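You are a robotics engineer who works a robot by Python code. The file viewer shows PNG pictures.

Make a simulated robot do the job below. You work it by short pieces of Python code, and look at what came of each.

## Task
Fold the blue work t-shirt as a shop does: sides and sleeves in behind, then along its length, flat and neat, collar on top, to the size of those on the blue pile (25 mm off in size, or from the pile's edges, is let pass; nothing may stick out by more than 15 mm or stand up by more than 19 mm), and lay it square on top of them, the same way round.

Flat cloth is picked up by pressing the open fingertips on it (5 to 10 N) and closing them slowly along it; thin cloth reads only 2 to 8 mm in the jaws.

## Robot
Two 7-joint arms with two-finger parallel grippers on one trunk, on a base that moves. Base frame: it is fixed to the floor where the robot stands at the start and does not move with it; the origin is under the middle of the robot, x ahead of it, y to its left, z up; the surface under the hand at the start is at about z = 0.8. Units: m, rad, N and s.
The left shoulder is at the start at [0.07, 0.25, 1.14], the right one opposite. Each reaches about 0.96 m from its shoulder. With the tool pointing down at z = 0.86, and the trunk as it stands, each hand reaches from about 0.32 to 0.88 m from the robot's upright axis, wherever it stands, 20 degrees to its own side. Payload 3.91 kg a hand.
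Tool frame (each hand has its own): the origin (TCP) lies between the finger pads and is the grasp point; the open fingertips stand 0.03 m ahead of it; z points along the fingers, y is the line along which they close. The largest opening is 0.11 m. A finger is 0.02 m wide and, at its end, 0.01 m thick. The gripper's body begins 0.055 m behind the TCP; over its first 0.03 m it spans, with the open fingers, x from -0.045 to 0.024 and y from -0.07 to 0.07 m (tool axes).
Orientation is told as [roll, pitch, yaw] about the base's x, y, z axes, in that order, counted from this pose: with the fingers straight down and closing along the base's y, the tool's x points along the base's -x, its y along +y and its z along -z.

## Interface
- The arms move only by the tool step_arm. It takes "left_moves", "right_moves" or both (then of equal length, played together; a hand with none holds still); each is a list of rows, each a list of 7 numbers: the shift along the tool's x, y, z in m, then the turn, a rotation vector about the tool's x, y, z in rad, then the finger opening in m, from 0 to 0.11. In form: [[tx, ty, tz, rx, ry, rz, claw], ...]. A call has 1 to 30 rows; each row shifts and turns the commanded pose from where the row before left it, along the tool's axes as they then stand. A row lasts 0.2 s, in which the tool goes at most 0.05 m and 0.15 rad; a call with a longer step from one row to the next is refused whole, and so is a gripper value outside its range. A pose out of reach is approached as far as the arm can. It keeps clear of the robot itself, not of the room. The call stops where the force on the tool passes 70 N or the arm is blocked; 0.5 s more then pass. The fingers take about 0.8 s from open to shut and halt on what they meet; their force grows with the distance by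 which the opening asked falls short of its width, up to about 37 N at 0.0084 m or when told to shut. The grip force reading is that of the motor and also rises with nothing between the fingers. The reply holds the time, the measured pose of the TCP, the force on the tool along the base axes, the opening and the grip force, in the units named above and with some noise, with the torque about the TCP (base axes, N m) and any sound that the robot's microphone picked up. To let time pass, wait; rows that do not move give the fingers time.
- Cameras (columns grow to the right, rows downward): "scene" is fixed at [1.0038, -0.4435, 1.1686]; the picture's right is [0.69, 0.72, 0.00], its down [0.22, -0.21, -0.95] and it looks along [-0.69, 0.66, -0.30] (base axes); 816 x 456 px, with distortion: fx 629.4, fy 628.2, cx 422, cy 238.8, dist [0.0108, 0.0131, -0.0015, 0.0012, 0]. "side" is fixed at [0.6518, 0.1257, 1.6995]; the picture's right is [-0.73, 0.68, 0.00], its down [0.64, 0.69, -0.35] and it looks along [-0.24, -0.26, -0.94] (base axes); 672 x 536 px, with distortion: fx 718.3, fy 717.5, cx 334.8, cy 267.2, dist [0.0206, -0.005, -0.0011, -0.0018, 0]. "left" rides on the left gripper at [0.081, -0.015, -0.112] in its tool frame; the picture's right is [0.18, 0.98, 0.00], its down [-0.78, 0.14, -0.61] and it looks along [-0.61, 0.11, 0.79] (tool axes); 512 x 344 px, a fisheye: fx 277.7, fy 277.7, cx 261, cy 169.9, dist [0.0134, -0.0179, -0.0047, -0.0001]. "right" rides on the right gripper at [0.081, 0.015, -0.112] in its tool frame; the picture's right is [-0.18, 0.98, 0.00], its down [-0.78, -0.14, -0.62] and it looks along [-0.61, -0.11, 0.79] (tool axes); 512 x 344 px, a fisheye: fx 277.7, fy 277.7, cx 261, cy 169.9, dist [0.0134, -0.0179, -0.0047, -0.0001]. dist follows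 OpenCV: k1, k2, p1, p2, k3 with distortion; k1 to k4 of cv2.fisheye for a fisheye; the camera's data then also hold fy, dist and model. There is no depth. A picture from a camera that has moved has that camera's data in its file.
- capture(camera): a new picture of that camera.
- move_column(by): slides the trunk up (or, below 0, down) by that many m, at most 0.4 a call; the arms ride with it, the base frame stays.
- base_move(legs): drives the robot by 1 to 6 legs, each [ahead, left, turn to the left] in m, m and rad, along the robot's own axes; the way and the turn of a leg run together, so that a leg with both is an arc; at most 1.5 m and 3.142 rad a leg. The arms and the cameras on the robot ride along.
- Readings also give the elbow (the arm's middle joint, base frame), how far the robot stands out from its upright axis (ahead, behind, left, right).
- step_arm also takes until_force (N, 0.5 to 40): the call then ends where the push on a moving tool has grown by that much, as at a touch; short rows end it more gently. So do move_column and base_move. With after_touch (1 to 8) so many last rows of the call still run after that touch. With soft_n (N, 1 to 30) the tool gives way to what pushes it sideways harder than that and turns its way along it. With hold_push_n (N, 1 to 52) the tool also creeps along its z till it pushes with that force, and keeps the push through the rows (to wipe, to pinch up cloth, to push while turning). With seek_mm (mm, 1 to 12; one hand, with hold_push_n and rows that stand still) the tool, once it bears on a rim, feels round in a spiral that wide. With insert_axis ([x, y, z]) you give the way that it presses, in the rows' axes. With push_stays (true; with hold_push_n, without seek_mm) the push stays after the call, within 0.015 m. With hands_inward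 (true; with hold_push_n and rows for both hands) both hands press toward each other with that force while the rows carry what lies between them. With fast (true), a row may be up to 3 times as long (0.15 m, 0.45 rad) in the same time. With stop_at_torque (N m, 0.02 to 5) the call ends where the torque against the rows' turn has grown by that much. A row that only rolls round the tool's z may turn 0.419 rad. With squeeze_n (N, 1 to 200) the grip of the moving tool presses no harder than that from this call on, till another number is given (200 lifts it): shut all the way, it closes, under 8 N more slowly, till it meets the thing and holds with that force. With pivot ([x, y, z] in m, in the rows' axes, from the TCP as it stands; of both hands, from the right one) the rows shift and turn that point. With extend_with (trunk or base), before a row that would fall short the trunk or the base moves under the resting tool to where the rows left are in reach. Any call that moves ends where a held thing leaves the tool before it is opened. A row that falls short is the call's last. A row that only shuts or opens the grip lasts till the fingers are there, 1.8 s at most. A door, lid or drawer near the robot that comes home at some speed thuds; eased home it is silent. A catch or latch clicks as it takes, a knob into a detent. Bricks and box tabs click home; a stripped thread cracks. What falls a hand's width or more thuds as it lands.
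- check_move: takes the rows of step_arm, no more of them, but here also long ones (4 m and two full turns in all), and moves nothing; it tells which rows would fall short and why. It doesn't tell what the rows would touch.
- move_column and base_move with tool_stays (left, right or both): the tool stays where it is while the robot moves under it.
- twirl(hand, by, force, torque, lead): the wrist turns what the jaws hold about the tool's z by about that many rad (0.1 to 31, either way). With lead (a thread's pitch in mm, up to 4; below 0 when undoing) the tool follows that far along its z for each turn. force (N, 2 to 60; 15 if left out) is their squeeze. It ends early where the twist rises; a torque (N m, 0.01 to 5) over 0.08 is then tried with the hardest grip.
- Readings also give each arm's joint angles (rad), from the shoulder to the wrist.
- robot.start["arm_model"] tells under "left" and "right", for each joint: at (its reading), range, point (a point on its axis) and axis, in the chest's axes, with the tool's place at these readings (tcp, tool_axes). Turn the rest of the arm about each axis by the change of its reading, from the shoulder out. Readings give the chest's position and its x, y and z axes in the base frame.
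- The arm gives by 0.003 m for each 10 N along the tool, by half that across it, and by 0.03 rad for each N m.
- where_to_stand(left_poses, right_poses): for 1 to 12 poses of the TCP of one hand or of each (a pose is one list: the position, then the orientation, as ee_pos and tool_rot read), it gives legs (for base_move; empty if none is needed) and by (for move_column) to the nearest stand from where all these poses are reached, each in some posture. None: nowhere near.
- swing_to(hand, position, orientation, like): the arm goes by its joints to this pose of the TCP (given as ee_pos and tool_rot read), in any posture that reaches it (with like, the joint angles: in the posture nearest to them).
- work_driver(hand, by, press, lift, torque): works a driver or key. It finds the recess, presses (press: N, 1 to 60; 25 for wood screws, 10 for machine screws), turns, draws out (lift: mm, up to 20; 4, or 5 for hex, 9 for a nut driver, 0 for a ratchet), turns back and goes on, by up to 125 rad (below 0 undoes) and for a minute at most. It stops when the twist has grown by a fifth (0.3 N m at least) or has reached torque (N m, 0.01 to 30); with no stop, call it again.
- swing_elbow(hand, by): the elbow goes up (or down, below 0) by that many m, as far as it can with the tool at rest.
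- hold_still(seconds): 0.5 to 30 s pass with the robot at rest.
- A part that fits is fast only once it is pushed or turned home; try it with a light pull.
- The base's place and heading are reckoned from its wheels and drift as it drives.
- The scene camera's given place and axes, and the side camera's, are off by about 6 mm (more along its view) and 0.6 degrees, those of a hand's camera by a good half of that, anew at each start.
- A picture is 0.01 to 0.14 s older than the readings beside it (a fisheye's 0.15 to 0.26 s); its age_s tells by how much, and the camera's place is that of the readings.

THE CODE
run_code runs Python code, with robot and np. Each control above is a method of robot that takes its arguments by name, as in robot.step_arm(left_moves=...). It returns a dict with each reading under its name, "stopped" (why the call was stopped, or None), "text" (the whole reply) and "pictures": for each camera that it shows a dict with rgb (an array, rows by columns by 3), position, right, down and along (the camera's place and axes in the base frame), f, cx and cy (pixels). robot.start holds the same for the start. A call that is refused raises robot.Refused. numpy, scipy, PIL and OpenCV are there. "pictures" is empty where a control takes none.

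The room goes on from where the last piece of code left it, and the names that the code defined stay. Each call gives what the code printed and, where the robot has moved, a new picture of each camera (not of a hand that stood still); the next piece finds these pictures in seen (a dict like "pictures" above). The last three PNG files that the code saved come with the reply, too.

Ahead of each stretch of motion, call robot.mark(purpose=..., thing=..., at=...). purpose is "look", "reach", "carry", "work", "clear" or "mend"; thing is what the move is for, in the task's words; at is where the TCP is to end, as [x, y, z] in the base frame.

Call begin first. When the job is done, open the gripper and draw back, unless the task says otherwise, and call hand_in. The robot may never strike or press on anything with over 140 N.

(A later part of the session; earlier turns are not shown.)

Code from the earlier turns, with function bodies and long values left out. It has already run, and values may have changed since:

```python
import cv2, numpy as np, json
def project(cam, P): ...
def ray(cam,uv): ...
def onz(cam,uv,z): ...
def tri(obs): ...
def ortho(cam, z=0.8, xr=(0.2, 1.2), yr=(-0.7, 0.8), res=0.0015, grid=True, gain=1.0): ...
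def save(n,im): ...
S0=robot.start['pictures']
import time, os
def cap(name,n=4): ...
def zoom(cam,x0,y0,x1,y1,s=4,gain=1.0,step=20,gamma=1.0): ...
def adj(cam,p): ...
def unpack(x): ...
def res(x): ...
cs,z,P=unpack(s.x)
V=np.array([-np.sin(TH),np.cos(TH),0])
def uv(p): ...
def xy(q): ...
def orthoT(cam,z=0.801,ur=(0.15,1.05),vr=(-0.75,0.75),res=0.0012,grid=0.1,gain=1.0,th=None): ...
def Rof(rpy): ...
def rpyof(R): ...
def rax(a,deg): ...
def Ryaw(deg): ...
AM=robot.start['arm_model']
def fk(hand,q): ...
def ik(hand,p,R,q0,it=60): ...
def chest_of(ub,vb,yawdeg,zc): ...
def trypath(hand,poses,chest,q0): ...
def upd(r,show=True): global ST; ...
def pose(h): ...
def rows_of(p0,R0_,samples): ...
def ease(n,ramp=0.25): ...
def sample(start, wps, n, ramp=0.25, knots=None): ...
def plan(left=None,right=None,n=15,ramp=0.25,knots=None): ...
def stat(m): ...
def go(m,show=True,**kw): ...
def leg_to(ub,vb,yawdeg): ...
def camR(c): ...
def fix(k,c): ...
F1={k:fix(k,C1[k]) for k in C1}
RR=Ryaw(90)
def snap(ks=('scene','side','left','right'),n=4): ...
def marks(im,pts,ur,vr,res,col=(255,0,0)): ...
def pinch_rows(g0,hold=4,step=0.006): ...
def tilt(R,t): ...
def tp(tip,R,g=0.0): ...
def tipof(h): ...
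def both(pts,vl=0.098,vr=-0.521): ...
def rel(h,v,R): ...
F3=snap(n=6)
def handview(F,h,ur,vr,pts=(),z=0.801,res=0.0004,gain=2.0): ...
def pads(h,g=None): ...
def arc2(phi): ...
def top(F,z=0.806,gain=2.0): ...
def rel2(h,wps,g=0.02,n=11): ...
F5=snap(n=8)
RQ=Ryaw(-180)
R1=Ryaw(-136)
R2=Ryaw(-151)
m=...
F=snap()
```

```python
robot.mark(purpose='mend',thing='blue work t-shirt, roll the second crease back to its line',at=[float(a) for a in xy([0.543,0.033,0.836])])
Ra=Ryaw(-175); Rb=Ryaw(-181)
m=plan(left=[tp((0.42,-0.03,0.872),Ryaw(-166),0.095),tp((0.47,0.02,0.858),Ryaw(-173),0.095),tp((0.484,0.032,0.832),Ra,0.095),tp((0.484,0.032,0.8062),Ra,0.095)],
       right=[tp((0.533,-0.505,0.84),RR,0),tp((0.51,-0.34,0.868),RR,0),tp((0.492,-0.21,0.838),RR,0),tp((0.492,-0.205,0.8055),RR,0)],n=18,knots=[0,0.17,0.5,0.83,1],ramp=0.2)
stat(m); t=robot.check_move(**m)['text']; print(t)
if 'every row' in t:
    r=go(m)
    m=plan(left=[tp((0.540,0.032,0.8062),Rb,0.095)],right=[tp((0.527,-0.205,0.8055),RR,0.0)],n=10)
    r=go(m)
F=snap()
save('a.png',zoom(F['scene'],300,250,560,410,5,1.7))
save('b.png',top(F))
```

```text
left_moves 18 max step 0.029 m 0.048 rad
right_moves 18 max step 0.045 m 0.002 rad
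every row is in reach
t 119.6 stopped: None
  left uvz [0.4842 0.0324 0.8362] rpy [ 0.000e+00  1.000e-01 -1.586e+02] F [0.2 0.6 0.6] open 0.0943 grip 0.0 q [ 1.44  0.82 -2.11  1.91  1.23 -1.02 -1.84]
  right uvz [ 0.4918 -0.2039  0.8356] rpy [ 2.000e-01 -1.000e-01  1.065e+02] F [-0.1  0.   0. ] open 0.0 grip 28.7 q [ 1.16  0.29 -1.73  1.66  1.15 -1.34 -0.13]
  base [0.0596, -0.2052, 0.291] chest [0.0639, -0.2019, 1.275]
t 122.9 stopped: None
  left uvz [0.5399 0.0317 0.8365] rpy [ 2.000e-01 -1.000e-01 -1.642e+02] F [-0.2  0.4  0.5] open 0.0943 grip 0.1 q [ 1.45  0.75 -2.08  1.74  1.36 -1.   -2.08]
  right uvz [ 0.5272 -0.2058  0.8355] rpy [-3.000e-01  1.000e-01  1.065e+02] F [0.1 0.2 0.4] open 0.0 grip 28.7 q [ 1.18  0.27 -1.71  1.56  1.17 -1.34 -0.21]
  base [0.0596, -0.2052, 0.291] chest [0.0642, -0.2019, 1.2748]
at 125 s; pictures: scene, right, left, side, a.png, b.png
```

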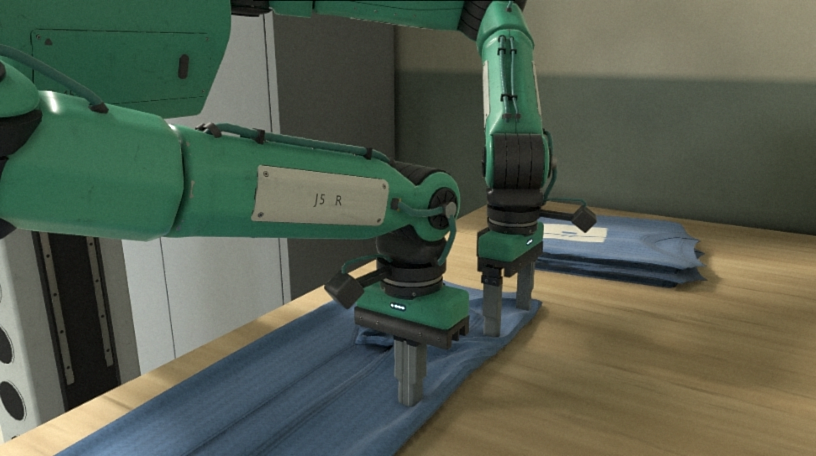

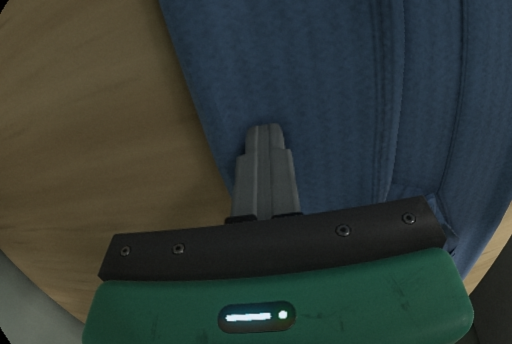

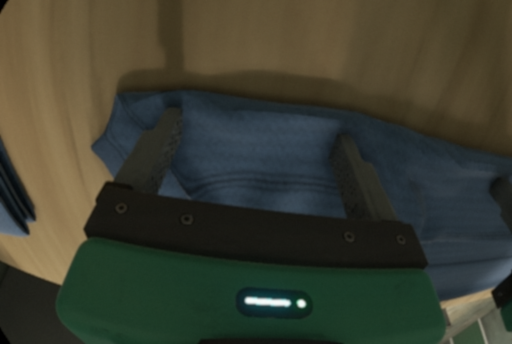

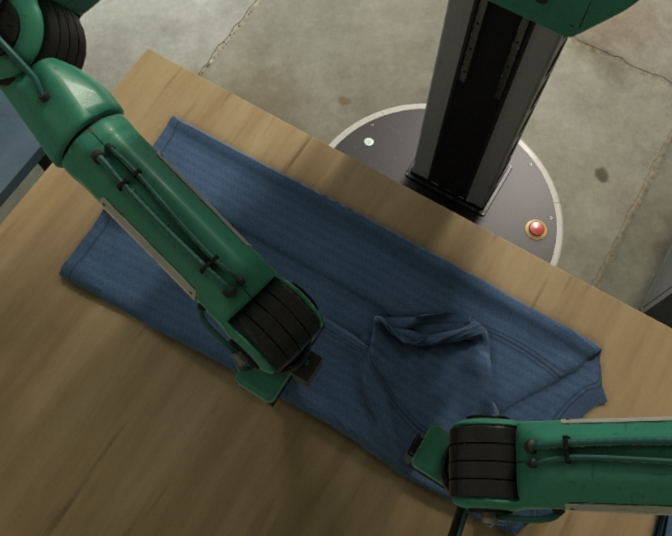

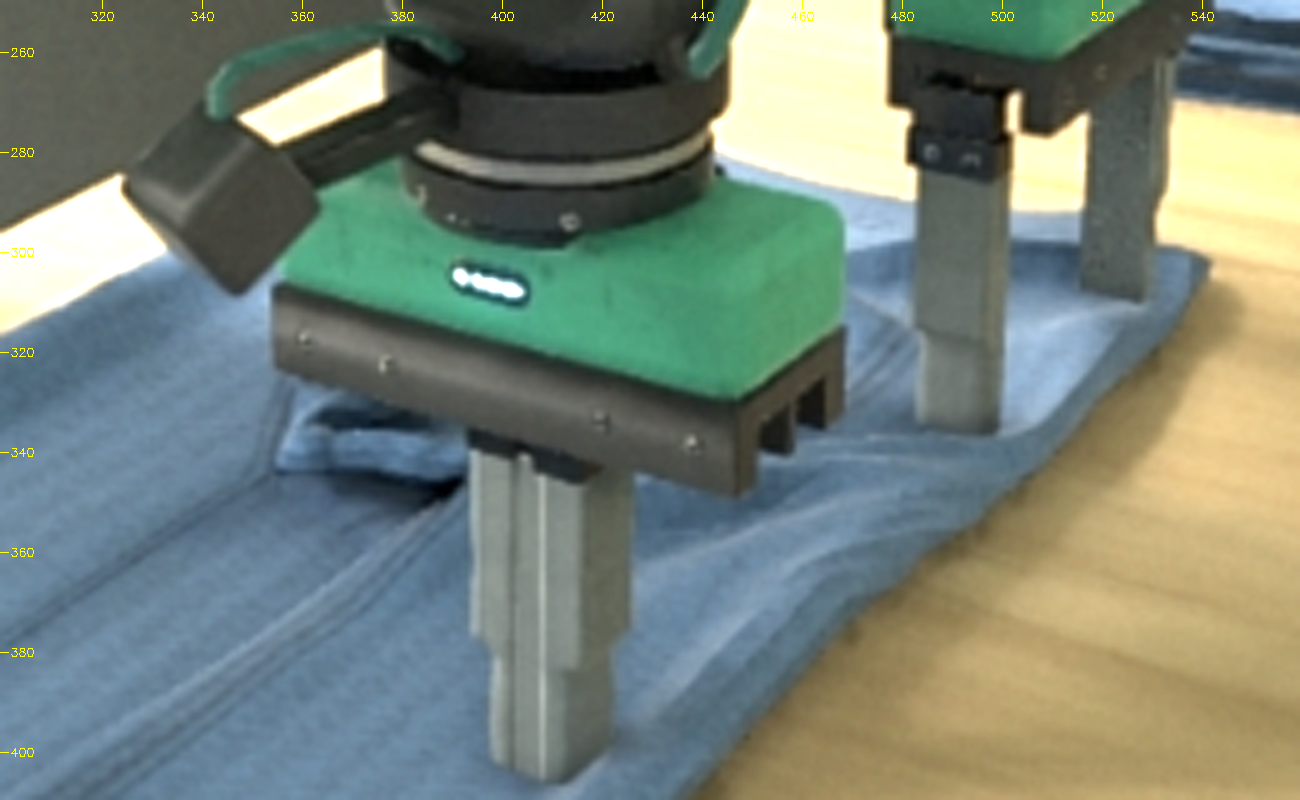

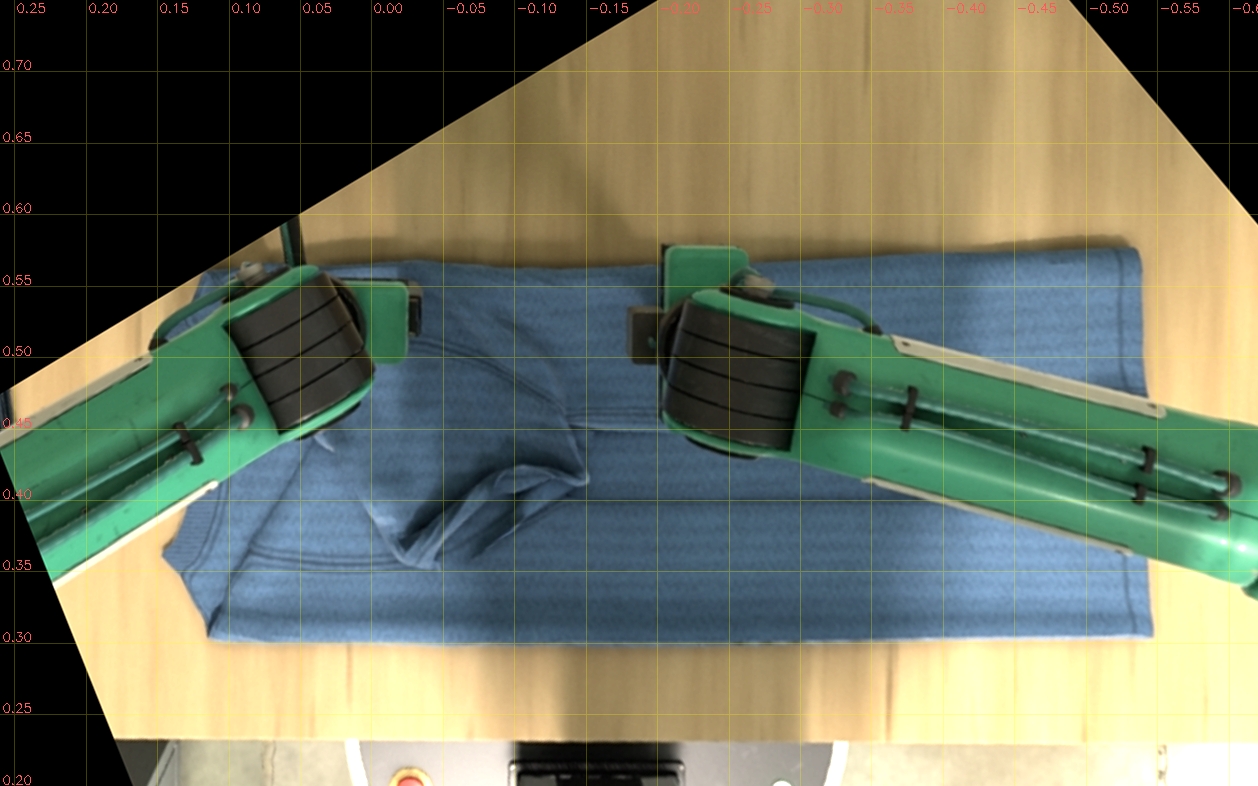

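```python
def fkf(hand,q):
    m=AMN[hand]; R=np.eye(3); t=np.zeros(3); pts=np.zeros((7,3));axs=np.zeros((7,3))
    for i in range(7):
        p=R@m[0][i]+t; a=R@m[1][i]; pts[i]=p;axs[i]=a
        th=q[i]-m[2][i]; K=np.array([[0,-a[2],a[1]],[a[2],0,-a[0]],[-a[1],a[0],0]]); D=np.eye(3)+np.sin(th)*K+(1-np.cos(th))*K@K
        R=D@R; t=D@(t-p)+p
    return R@m[3]+t,R@m[4],pts,axs
AMN={h:(np.array(AM[h]['point']),np.array(AM[h]['axis'])/np.linalg.norm(AM[h]['axis'],axis=1,keepdims=True),np.array(AM[h]['at']),np.array(AM[h]['tcp']),np.array(AM[h]['tool_axes']).T) for h in ('left','right')}
fk=fkf
def ik2(hand,p,R,q0,it=40):
    # J7 left unbounded so that its need shows
    q=np.array(q0,float); rg=np.array(AM[hand]['range']); lo=rg[:,0]+0.06; hi=rg[:,1]-0.06; lo[6]=-20;hi[6]=20
    for _ in range(it):
        t,Q,pts,axs=fk(hand,q)
        e=np.r_[p-t,0.3*cv2.Rodrigues(R@Q.T)[0].ravel()]
        if np.linalg.norm(e)<4e-4: break
        J=np.vstack([np.cross(axs,t-pts).T,0.3*axs.T]); w=np.ones(7)
        for k in range(2):
            Jw=J*w; dq=w*(Jw.T@np.linalg.solve(Jw@Jw.T+2e-4*np.eye(6),e))
            blk=((q<=lo+1e-6)&(dq<0))|((q>=hi-1e-6)&(dq>0))
            if not blk.any(): break
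            w[blk]=0
        dq*=min(1,0.3/max(1e-9,np.abs(dq).max())); q=np.clip(q+dq,lo,hi)
    return q,np.linalg.norm(e),pts,t
def segd(a,b,c,d):
    s=np.linspace(0,1,9)[:,None]; A=a+(b-a)*s; B=c+(d-c)*s
    return np.sqrt(((A[:,None]-B[None])**2).sum(-1)).min()
QN={'left':[1.35,0.6,-1.8,1.6,1.3,-1.2,0],'right':[1.25,0.7,-1.72,1.7,1.25,-1.2,0]}
def evalpath(base,PL,PR,verbose=False,q0=None):
    c,Rc=chest_of(*base); q=dict(q0 or QN); worst=0; dmin=9; J7={'left':[],'right':[]}; body=9
    for i,(a,b) in enumerate(zip(PL,PR)):
        S={}
        for h,(p,R,g) in (('left',a),('right',b)):
            qq,e,pts,t=ik2(h,Rc.T@(xy(p)-c),Rc.T@R,q[h],40 if i else 80)
            if i==0 and q0 is None: qq[6]=(qq[6]+np.pi)%(2*np.pi)-np.pi
            q[h]=qq; worst=max(worst,e); J7[h].append(qq[6]); S[h]=[pts[1],pts[3],pts[5],t]
            for P in (pts[5],(pts[5]+pts[3])/2,(pts[5]+t)/2):
                body=min(body,np.linalg.norm(np.maximum(0,np.abs(P-np.array([0.02,0,-0.05]))-np.array([0.14,0.18,0.2]))))
            if verbose: print(h[0],np.round(p,3),'e %.3f'%e,np.round(qq,2),'elb',np.round(uv(Rc@pts[3]+c),2))
        d=min(segd(S['left'][i],S['left'][i+1],S['right'][j],S['right'][j+1]) for i in range(3) for j in range(3)); dmin=min(dmin,d)
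    return worst,dmin,body,{h:np.round([J7[h][0],min(J7[h]),max(J7[h])],2) for h in J7}
def path3(al,ss=np.linspace(0,1,7),off=10):
    N=[];Fa=[]
    for s in ss:
        v=-0.527+0.627*s; h=0.30*(1-abs(2*s-1))+0.005
        N.append(tp((0.322-0.006*s,v,0.8+h),rax(V,-al)@Ryaw(90+off+(180-2*off)*s)))
        Fa.append(tp((0.557-0.006*s,v,0.8+h),rax(V,al)@Ryaw(90-off-(180-2*off)*s)))
    return N,Fa
t0=time.time()
for al in (10,25):
  N,Fa=path3(al)
  for base in [(0,-0.215,0,1.275),(0,-0.28,0,1.275),(0,-0.215,-15,1.3),(-0.04,-0.2,-25,1.3),(-0.04,-0.3,-10,1.3),(-0.05,-0.25,0,1.3),(-0.03,-0.1,-30,1.3)]:
    e,d,b,j=evalpath(base,Fa,N); print(al,base,'Lfar e %.3f arms %.2f body %.2f'%(e,d,b),j)
    e,d,b,j=evalpath((base[0],-0.43-base[1],-base[2],base[3]),N,Fa); print('      mirrored Rfar e %.3f arms %.2f body %.2f'%(e,d,b),j)
print(time.time()-t0)
```

```text
10 (0, -0.215, 0, 1.275) Lfar e 0.103 arms 0.20 body 0.12 {'left': array([ 2.57, -0.71,  2.57]), 'right': array([-0.32, -2.69, -0.32])}
      mirrored Rfar e 0.087 arms 0.21 body 0.12 {'left': array([-2.96, -2.96, -0.34]), 'right': array([-0.68, -0.68,  2.58])}
10 (0, -0.28, 0, 1.275) Lfar e 0.164 arms 0.19 body 0.12 {'left': array([ 2.46, -0.84,  2.46]), 'right': array([-0.13, -2.75, -0.13])}
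      mirrored Rfar e 0.164 arms 0.20 body 0.12 {'left': array([-2.74, -2.74, -0.26]), 'right': array([-0.82, -0.82,  2.52])}
10 (0, -0.215, -15, 1.3) Lfar e 0.175 arms 0.20 body 0.08 {'left': array([ 2.43, -0.63,  2.43]), 'right': array([-0.46, -2.97, -0.46])}
      mirrored Rfar e 0.161 arms 0.20 body 0.09 {'left': array([-2.95, -2.95, -0.7 ]), 'right': array([-0.62, -0.62,  2.45])}
10 (-0.04, -0.2, -25, 1.3) Lfar e 0.198 arms 0.19 body 0.09 {'left': array([ 2.45, -0.65,  2.45]), 'right': array([-0.67, -3.33, -0.67])}
      mirrored Rfar e 0.220 arms 0.20 body 0.10 {'left': array([3.08, 3.08, 5.3 ]), 'right': array([-0.65, -0.65,  2.47])}
10 (-0.04, -0.3, -10, 1.3) Lfar e 0.242 arms 0.18 body 0.14 {'left': array([ 2.36, -0.91,  2.36]), 'right': array([-0.27, -3.12, -0.27])}
      mirrored Rfar e 0.266 arms 0.18 body 0.14 {'left': array([-2.98, -2.98, -0.54]), 'right': array([-0.91, -0.91,  2.38])}
10 (-0.05, -0.25, 0, 1.3) Lfar e 0.092 arms 0.20 body 0.17 {'left': array([ 2.42, -0.89,  2.42]), 'right': array([-0.28, -2.95, -0.28])}
      mirrored Rfar e 0.110 arms 0.22 body 0.17 {'left': array([-2.87, -2.87, -0.5 ]), 'right': array([-0.88, -0.88,  2.43])}
10 (-0.03, -0.1, -30, 1.3) Lfar e 0.245 arms 0.13 body 0.08 {'left': array([ 2.24, -1.39,  2.24]), 'right': array([-0.99, -3.45, -0.99])}
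      mirrored Rfar e 0.094 arms 0.23 body 0.08 {'left': array([3.07, 3.07, 5.02]), 'right': array([-0.4 , -0.4 ,  2.41])}
25 (0, -0.215, 0, 1.275) Lfar e 0.110 arms 0.18 body 0.06 {'left': array([ 2.46, -0.83,  2.46]), 'right': array([-0.06, -2.78, -0.06])}
      mirrored Rfar e 0.120 arms 0.20 body 0.00 {'left': array([-3.12, -3.12, -2.08]), 'right': array([-0.84, -0.84,  2.48])}
25 (0, -0.28, 0, 1.275) Lfar e 0.126 arms 0.16 body 0.06 {'left': array([ 2.36, -0.96,  2.36]), 'right': array([ 0.07, -2.96,  0.07])}
      mirrored Rfar e 0.173 arms 0.17 body 0.07 {'left': array([-2.82, -2.82,  0.21]), 'right': array([-0.96, -0.96,  2.38])}
25 (0, -0.215, -15, 1.3) Lfar e 0.160 arms 0.18 body 0.03 {'left': array([ 2.28, -0.78,  2.28]), 'right': array([-0.23, -3.37, -0.23])}
      mirrored Rfar e 0.150 arms 0.20 body 0.00 {'left': array([3.06, 3.06, 3.95]), 'right': array([-0.8, -0.8,  2.3])}
25 (-0.04, -0.2, -25, 1.3) Lfar e 0.203 arms 0.11 body 0.04 {'left': array([ 2.03, -1.52,  2.03]), 'right': array([-0.43, -3.37, -0.43])}
      mirrored Rfar e 0.184 arms 0.18 body 0.04 {'left': array([2.99, 2.99, 5.45]), 'right': array([-0.83, -0.83,  2.18])}
25 (-0.04, -0.3, -10, 1.3) Lfar e 0.259 arms 0.15 body 0.08 {'left': array([ 2.13, -1.05,  2.13]), 'right': array([-0.05, -3.19, -0.05])}
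      mirrored Rfar e 0.243 arms 0.16 body 0.07 {'left': array([-2.98, -2.98, -0.29]), 'right': array([-1.06, -1.06,  2.15])}
25 (-0.05, -0.25, 0, 1.3) Lfar e 0.133 arms 0.18 body 0.11 {'left': array([ 2.32, -1.04,  2.32]), 'right': array([-0.03, -2.82, -0.03])}
      mirrored Rfar e 0.126 arms 0.19 body 0.12 {'left': array([-2.81, -2.81, -0.15]), 'right': array([-1.05, -1.05,  2.33])}
25 (-0.03, -0.1, -30, 1.3) Lfar e 0.068 arms 0.22 body 0.03 {'left': array([ 2.4 , -0.61,  2.4 ]), 'right': array([-0.75, -3.64, -0.75])}
      mirrored Rfar e 0.063 arms 0.22 body 0.03 {'left': array([3.02, 3.02, 5.06]), 'right': array([-0.62, -0.62,  2.39])}
1.2397048473358154
at 125 s; pictures: none, as the robot has not moved
```

```python
N,Fa=path3(10)
print(evalpath((0,-0.215,0,1.275),Fa,N,True))
for al in (10,20):
  print('al',al)
  N,Fa=path3(al,np.linspace(0,0.5,4))
  for base in [(0,-0.35,0,1.275),(0,-0.35,0,1.35),(0,-0.42,0,1.35),(0,-0.215,-25,1.35),(0,-0.3,-20,1.35),(-0.03,-0.35,-15,1.35)]:
    e,d,b,j=evalpath(base,Fa,N); print(' first',base,'e %.3f arms %.2f body %.2f'%(e,d,b),j)
  N,Fa=path3(al,np.linspace(0.5,1,4))
  for base in [(0,-0.1,0,1.275),(0,-0.1,0,1.35),(0,0,0,1.35),(0,0.0,-20,1.35),(0,0.1,-25,1.35),(-0.03,0.05,-15,1.35)]:
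    e,d,b,j=evalpath(base,Fa,N); print(' second',base,'e %.3f arms %.2f body %.2f'%(e,d,b),j)
```

```text
l [ 0.562 -0.527  0.835] e 0.103 [ 1.06 -0.34 -1.47  0.69  1.19 -1.4   2.57] elb [ 0.41 -0.12  1.13]
r [ 0.317 -0.527  0.835] e 0.000 [ 1.12  1.24 -2.04  2.33  0.58 -1.06 -0.32] elb [ 0.2  -0.84  1.2 ]
l [ 0.561 -0.423  0.935] e 0.000 [ 1.21 -0.28 -1.43  0.87  1.32 -1.6   2.06] elb [ 0.42 -0.1   1.15]
r [ 0.316 -0.423  0.935] e 0.027 [ 1.37  0.92 -2.01  2.45  0.88 -1.32 -0.53] elb [ 0.32 -0.77  1.22]
l [ 0.56  -0.318  1.035] e 0.000 [ 1.31  0.02 -1.36  1.3   1.44 -1.76  1.73] elb [0.45 0.02 1.18]
r [ 0.315 -0.318  1.035] e 0.027 [ 1.65  0.5  -1.86  2.45  1.31 -1.43 -0.7 ] elb [ 0.42 -0.64  1.3 ]
l [ 0.559 -0.214  1.135] e 0.000 [ 1.42  0.25 -1.25  1.53  1.59 -1.9   1.28] elb [0.45 0.12 1.22]
r [ 0.314 -0.214  1.135] e 0.000 [ 1.84  0.24 -1.62  2.35  1.62 -1.49 -1.03] elb [ 0.44 -0.54  1.38]
l [ 0.558 -0.109  1.035] e 0.000 [ 1.27  0.5  -1.3   1.67  1.48 -1.79  0.67] elb [0.41 0.21 1.17]
r [ 0.313 -0.109  1.035] e 0.000 [ 1.69 -0.07 -1.8   2.1   1.41 -1.41 -1.42] elb [ 0.46 -0.42  1.32]
l [ 0.557 -0.005  0.935] e 0.000 [ 1.14  0.71 -1.37  1.67  1.38 -1.62  0.  ] elb [0.35 0.28 1.15]
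r [ 0.312 -0.005  0.935] e 0.000 [ 1.52 -0.34 -1.95  1.73  1.31 -1.31 -1.93] elb [ 0.44 -0.31  1.25]
l [0.556 0.1   0.835] e 0.000 [ 1.02  0.83 -1.43  1.52  1.33 -1.42 -0.71] elb [0.31 0.32 1.13]
r [0.311 0.1   0.835] e 0.065 [ 0.91 -0.34 -1.78  1.37  0.83 -1.54 -2.69] elb [ 0.29 -0.31  0.98]
(np.float64(0.10256123301762343), np.float64(0.19781070250678726), np.float64(0.11976263452466374), {'left': array([ 2.57, -0.71,  2.57]), 'right': array([-0.32, -2.69, -0.32])})
al 10
 first (0, -0.35, 0, 1.275) e 0.000 arms 0.21 body 0.12 {'left': array([2.45, 1.14, 2.45]), 'right': array([ 0.03, -1.02,  0.03])}
 first (0, -0.35, 0, 1.35) e 0.002 arms 0.21 body 0.12 {'left': array([2.31, 1.11, 2.31]), 'right': array([ 0.04, -1.  ,  0.04])}
 first (0, -0.42, 0, 1.35) e 0.000 arms 0.17 body 0.12 {'left': array([2.39, 1.  , 2.39]), 'right': array([ 0.14, -1.05,  0.14])}
 first (0, -0.215, -25, 1.35) e 0.000 arms 0.23 body 0.09 {'left': array([2.55, 1.46, 2.55]), 'right': array([-0.57, -1.33, -0.57])}
 first (0, -0.3, -20, 1.35) e 0.000 arms 0.18 body 0.07 {'left': array([2.61, 1.31, 2.61]), 'right': array([-0.32, -1.24, -0.32])}
 first (-0.03, -0.35, -15, 1.35) e 0.000 arms 0.18 body 0.11 {'left': array([2.48, 1.14, 2.48]), 'right': array([-0.22, -1.26, -0.22])}
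 second (0, -0.1, 0, 1.275) e 0.034 arms 0.22 body 0.12 {'left': array([ 1.29, -0.48,  1.29]), 'right': array([-1.28, -2.39, -1.28])}
 second (0, -0.1, 0, 1.35) e 0.036 arms 0.22 body 0.12 {'left': array([ 1.28, -0.53,  1.28]), 'right': array([-1.2 , -2.44, -1.2 ])}
 second (0, 0, 0, 1.35) e 0.067 arms 0.19 body 0.12 {'left': array([ 1.22, -0.41,  1.22]), 'right': array([-1.6 , -2.16, -1.42])}
 second (0, 0.0, -20, 1.35) e 0.000 arms 0.25 body 0.10 {'left': array([ 1.49, -0.22,  1.49]), 'right': array([-1.65, -2.67, -1.65])}
 second (0, 0.1, -25, 1.35) e 0.000 arms 0.25 body 0.12 {'left': array([ 1.48, -0.07,  1.48]), 'right': array([-2.01, -2.67, -2.01])}
 second (-0.03, 0.05, -15, 1.35) e 0.000 arms 0.25 body 0.15 {'left': array([ 1.3 , -0.29,  1.3 ]), 'right': array([-1.82, -2.6 , -1.82])}
al 20
 first (0, -0.35, 0, 1.275) e 0.003 arms 0.19 body 0.08 {'left': array([2.27, 1.1 , 2.27]), 'right': array([ 0.15, -0.94,  0.15])}
 first (0, -0.35, 0, 1.35) e 0.024 arms 0.19 body 0.08 {'left': array([2.22, 1.05, 2.22]), 'right': array([ 0.17, -0.92,  0.17])}
 first (0, -0.42, 0, 1.35) e 0.000 arms 0.14 body 0.08 {'left': array([2.2 , 0.95, 2.2 ]), 'right': array([ 0.25, -0.97,  0.25])}
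 first (0, -0.215, -25, 1.35) e 0.000 arms 0.22 body 0.06 {'left': array([2.24, 1.38, 2.24]), 'right': array([-0.41, -1.2 , -0.41])}
 first (0, -0.3, -20, 1.35) e 0.000 arms 0.16 body 0.04 {'left': array([2.42, 1.25, 2.42]), 'right': array([-0.18, -1.13, -0.18])}
 first (-0.03, -0.35, -15, 1.35) e 0.000 arms 0.16 body 0.07 {'left': array([2.28, 1.08, 2.28]), 'right': array([-0.07, -1.15, -0.07])}
 second (0, -0.1, 0, 1.275) e 0.060 arms 0.22 body 0.08 {'left': array([ 1.21, -0.6 ,  1.21]), 'right': array([-1.17, -2.32, -1.17])}
 second (0, -0.1, 0, 1.35) e 0.061 arms 0.22 body 0.08 {'left': array([ 1.18, -0.68,  1.18]), 'right': array([-1.03, -2.35, -1.03])}
 second (0, 0, 0, 1.35) e 0.098 arms 0.18 body 0.08 {'left': array([ 1.1 , -0.57,  1.1 ]), 'right': array([-1.45, -2.02, -1.15])}
 second (0, 0.0, -20, 1.35) e 0.022 arms 0.24 body 0.07 {'left': array([ 1.39, -0.39,  1.39]), 'right': array([-1.52, -2.54, -1.52])}
 second (0, 0.1, -25, 1.35) e 0.000 arms 0.26 body 0.10 {'left': array([ 1.37, -0.26,  1.37]), 'right': array([-1.9 , -2.43, -1.9 ])}
 second (-0.03, 0.05, -15, 1.35) e 0.018 arms 0.24 body 0.12 {'left': array([ 1.18, -0.46,  1.18]), 'right': array([-1.71, -2.31, -1.71])}
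at 125 s; pictures: none, as the robot has not moved
```

```python
save('a.png',zoom(F3['side'],520,150,672,400,4,1.5))
save('b.png',zoom(F3['scene'],0,0,480,400,2,1.2,step=40))
save('c.png',np.vstack([zoom(F5['left'],0,140,200,344,3,2.2),zoom(F3['left'],0,0,200,204,3,2.2)]))
```

```text
at 125 s; pictures: a.png, b.png, c.png
```

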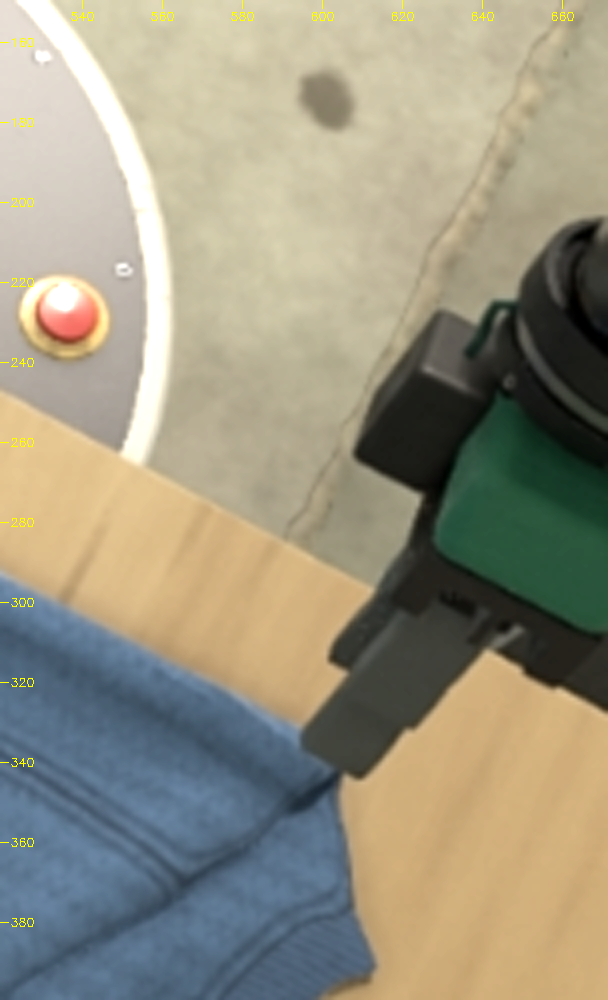

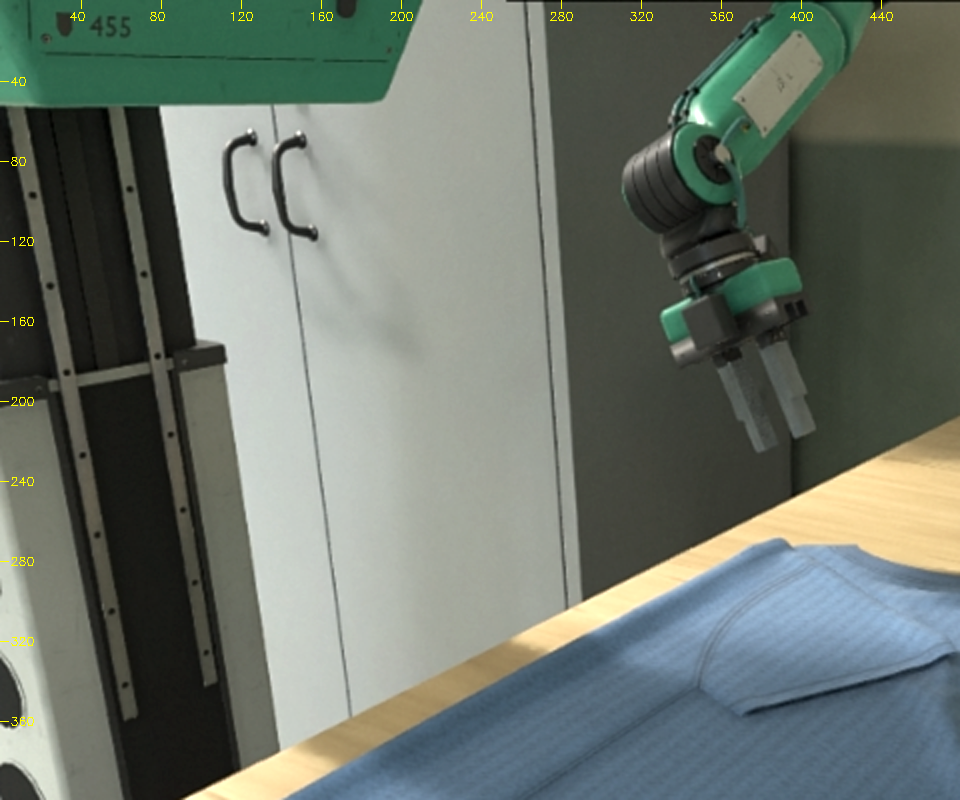

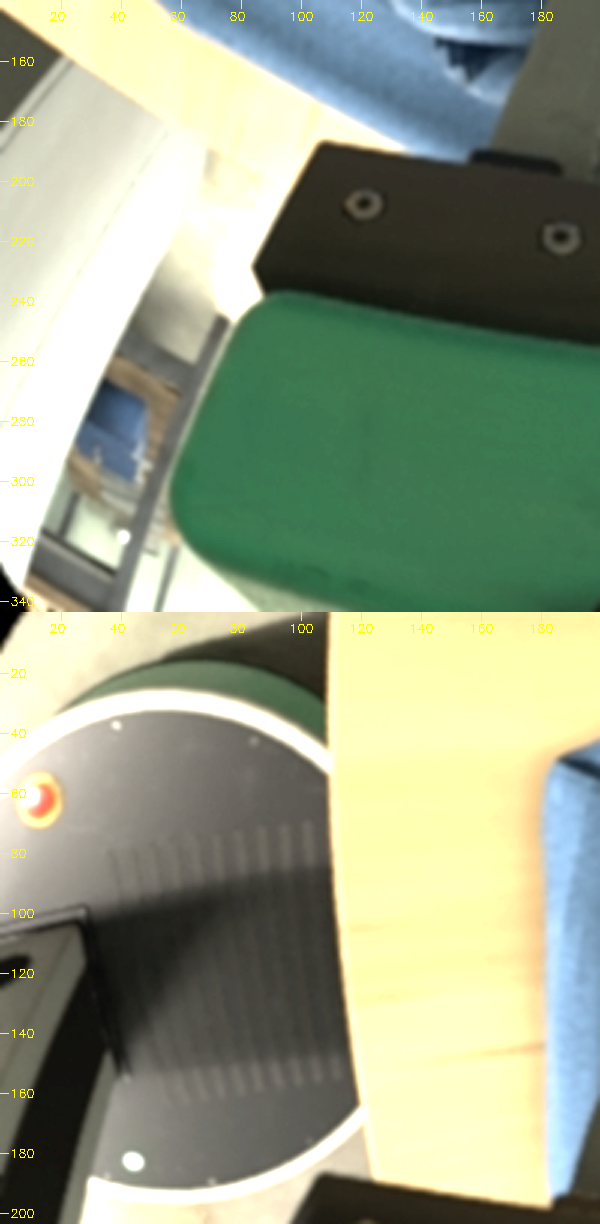

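```python
def bearing(cam,px):
    d=uv(ray(cam,px)[0]); return uv(np.array(cam['position']))[:2],d[:2]/np.linalg.norm(d[:2])
def cross2(a,b):
    t=np.linalg.solve(np.c_[a[1],-b[1]],b[0]-a[0]); return a[0]+t[0]*a[1]
print('front edge',cross2(bearing(F5['scene'],(282,170)),bearing(F5['left'],(10,170))))
print('far edge',cross2(bearing(S0['scene'] and cs['scene'],(65,260)),bearing(F5['left'],(35,266))))
for px in [(282,170),(397,170),(145,120)]: print(px,bearing(F5['scene'],px))
save('a.png',np.hstack([zoom(F1['side'],592,230,672,350,7,1.8),zoom(cs['side'],592,230,672,350,7,1.8)]))
save('b.png',orthoT(F1['side'],z=0.0,ur=(-0.8,0.4),vr=(-1.0,0.8),res=0.0016,gain=1.3))
save('c.png',zoom(F1['left'],380,150,512,344,5,2.6))
```

```text
front edge [-0.11241493  0.3086156 ]
far edge [-0.99641052  0.29726594]
(282, 170) (array([ 0.83886476, -0.71107801]), array([-0.68215177,  0.73121061]))
(397, 170) (array([ 0.83886476, -0.71107801]), array([-0.53910674,  0.84223745]))
(145, 120) (array([ 0.83886476, -0.71107801]), array([-0.80712876,  0.59037544]))
at 125 s; pictures: a.png, b.png, c.png
```

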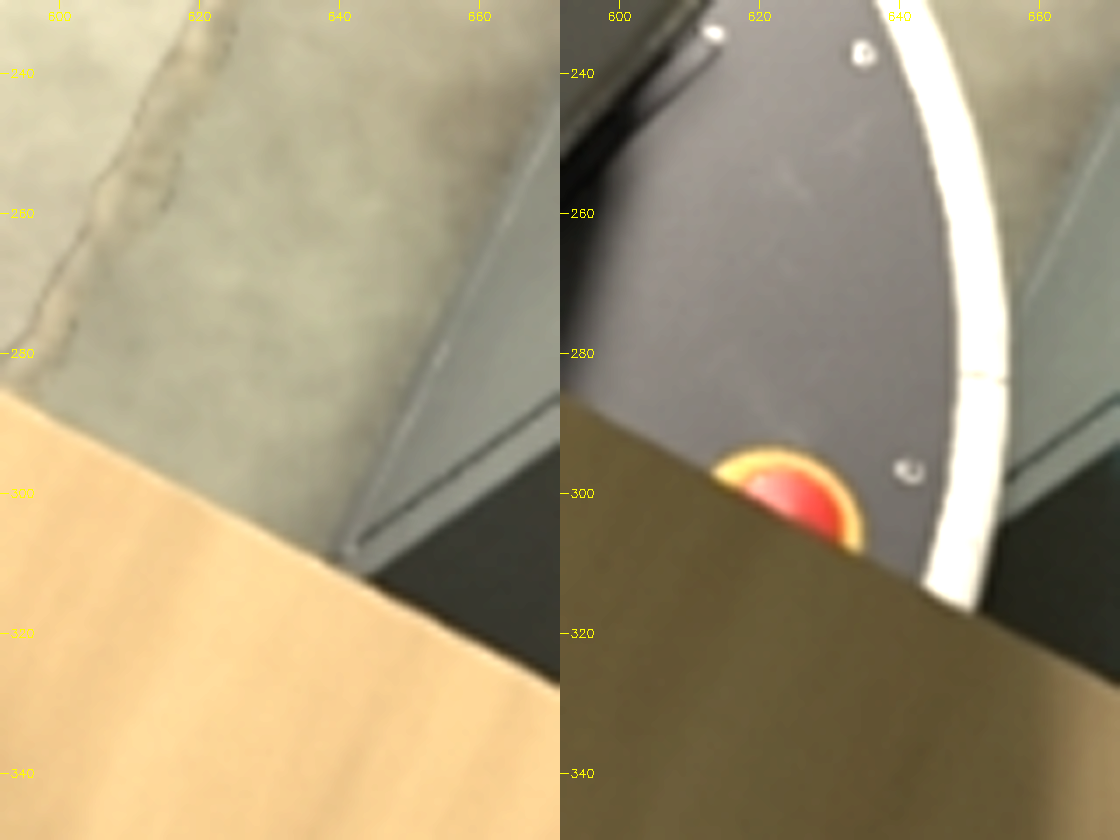

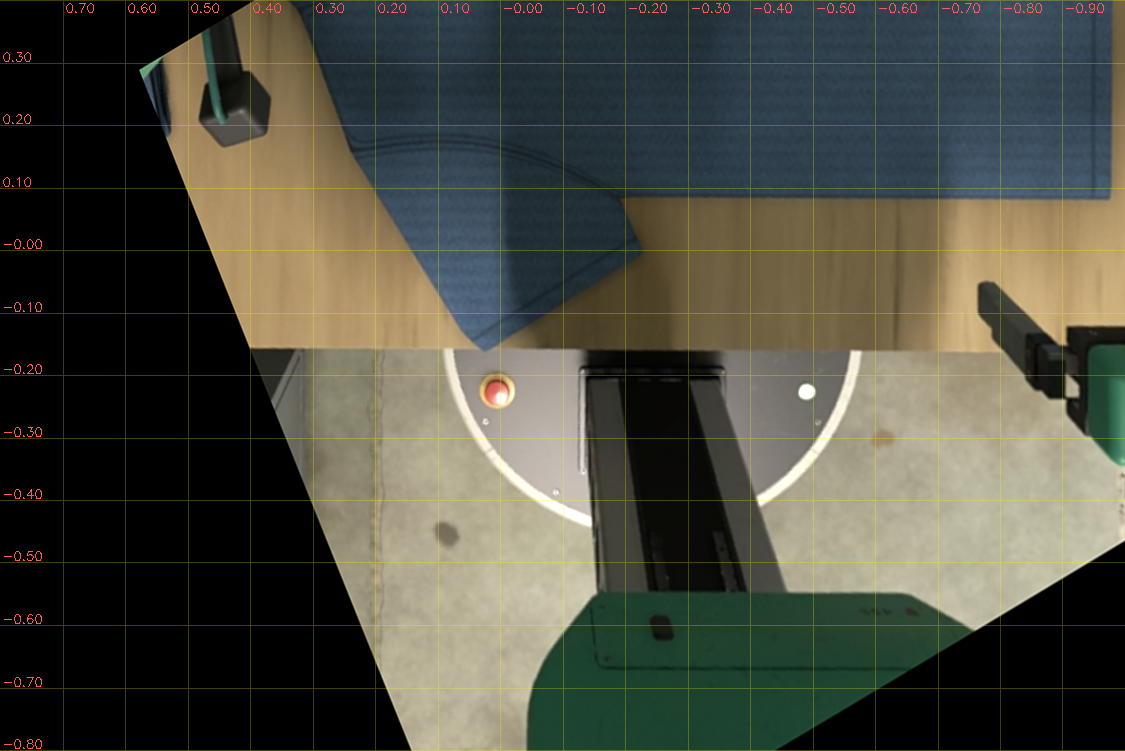

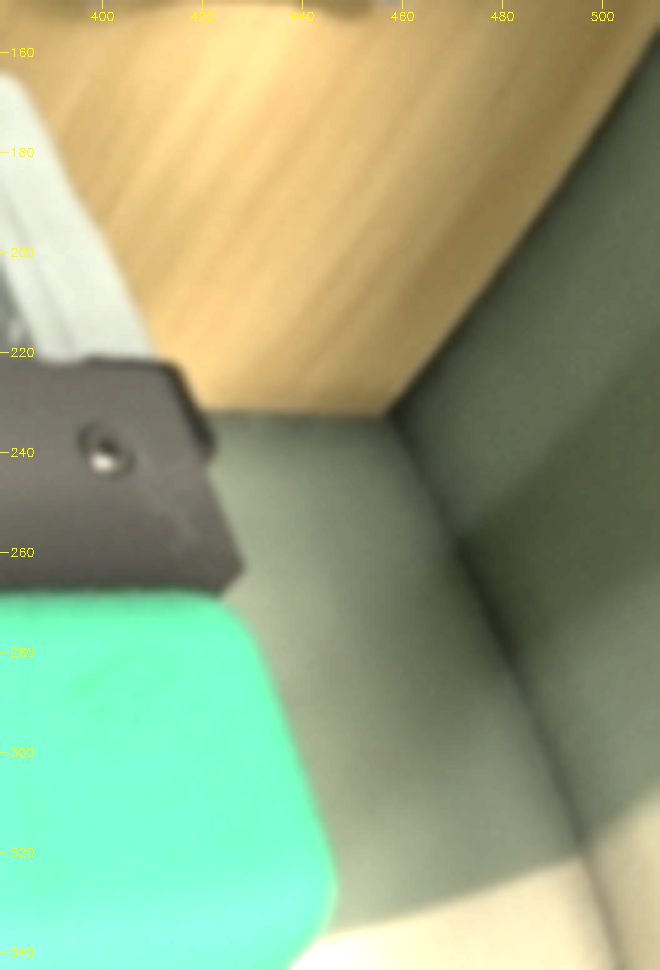

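```python
robot.mark(purpose='clear',thing='blue work t-shirt, second fold',at=[float(a) for a in xy([0.54,0.0,0.91])])
m=plan(left=[tp((0.540,0.031,0.835),Rb,0.09),tp((0.535,0.015,0.88),Ryaw(-170),0.07)],
       right=[tp((0.525,-0.21,0.835),RR,0.0),tp((0.44,-0.33,0.88),Ryaw(100),0.035)],n=9,knots=[0,0.35,1])
stat(m); r=go(m)
F7=snap(n=8)
save('a.png',zoom(F7['scene'],330,265,550,385,6,1.7))
save('b.png',top(F7))
save('c.png',zoom(F7['side'],355,295,515,415,8,2.6,step=10))
```

```text
left_moves 9 max step 0.012 m 0.059 rad
right_moves 9 max step 0.045 m 0.054 rad
t 127.2 stopped: None
  left uvz [0.5344 0.014  0.9103] rpy [  -0.2    0.2 -153.9] F [ 0.   0.4 -0.1] open 0.0712 grip 0.0 q [ 1.58  0.77 -2.05  1.86  1.42 -1.12 -1.84]
  right uvz [ 0.44   -0.3304  0.9101] rpy [  0.2   0.  116.4] F [-0.2  0.3 -0.3] open 0.035 grip 0.1 q [ 1.27  0.65 -1.73  2.07  1.19 -1.4  -0.27]
  base [0.0596, -0.2052, 0.291] chest [0.0639, -0.2026, 1.2746]
at 127 s; pictures: scene, right, left, side, a.png, b.png, c.png
```

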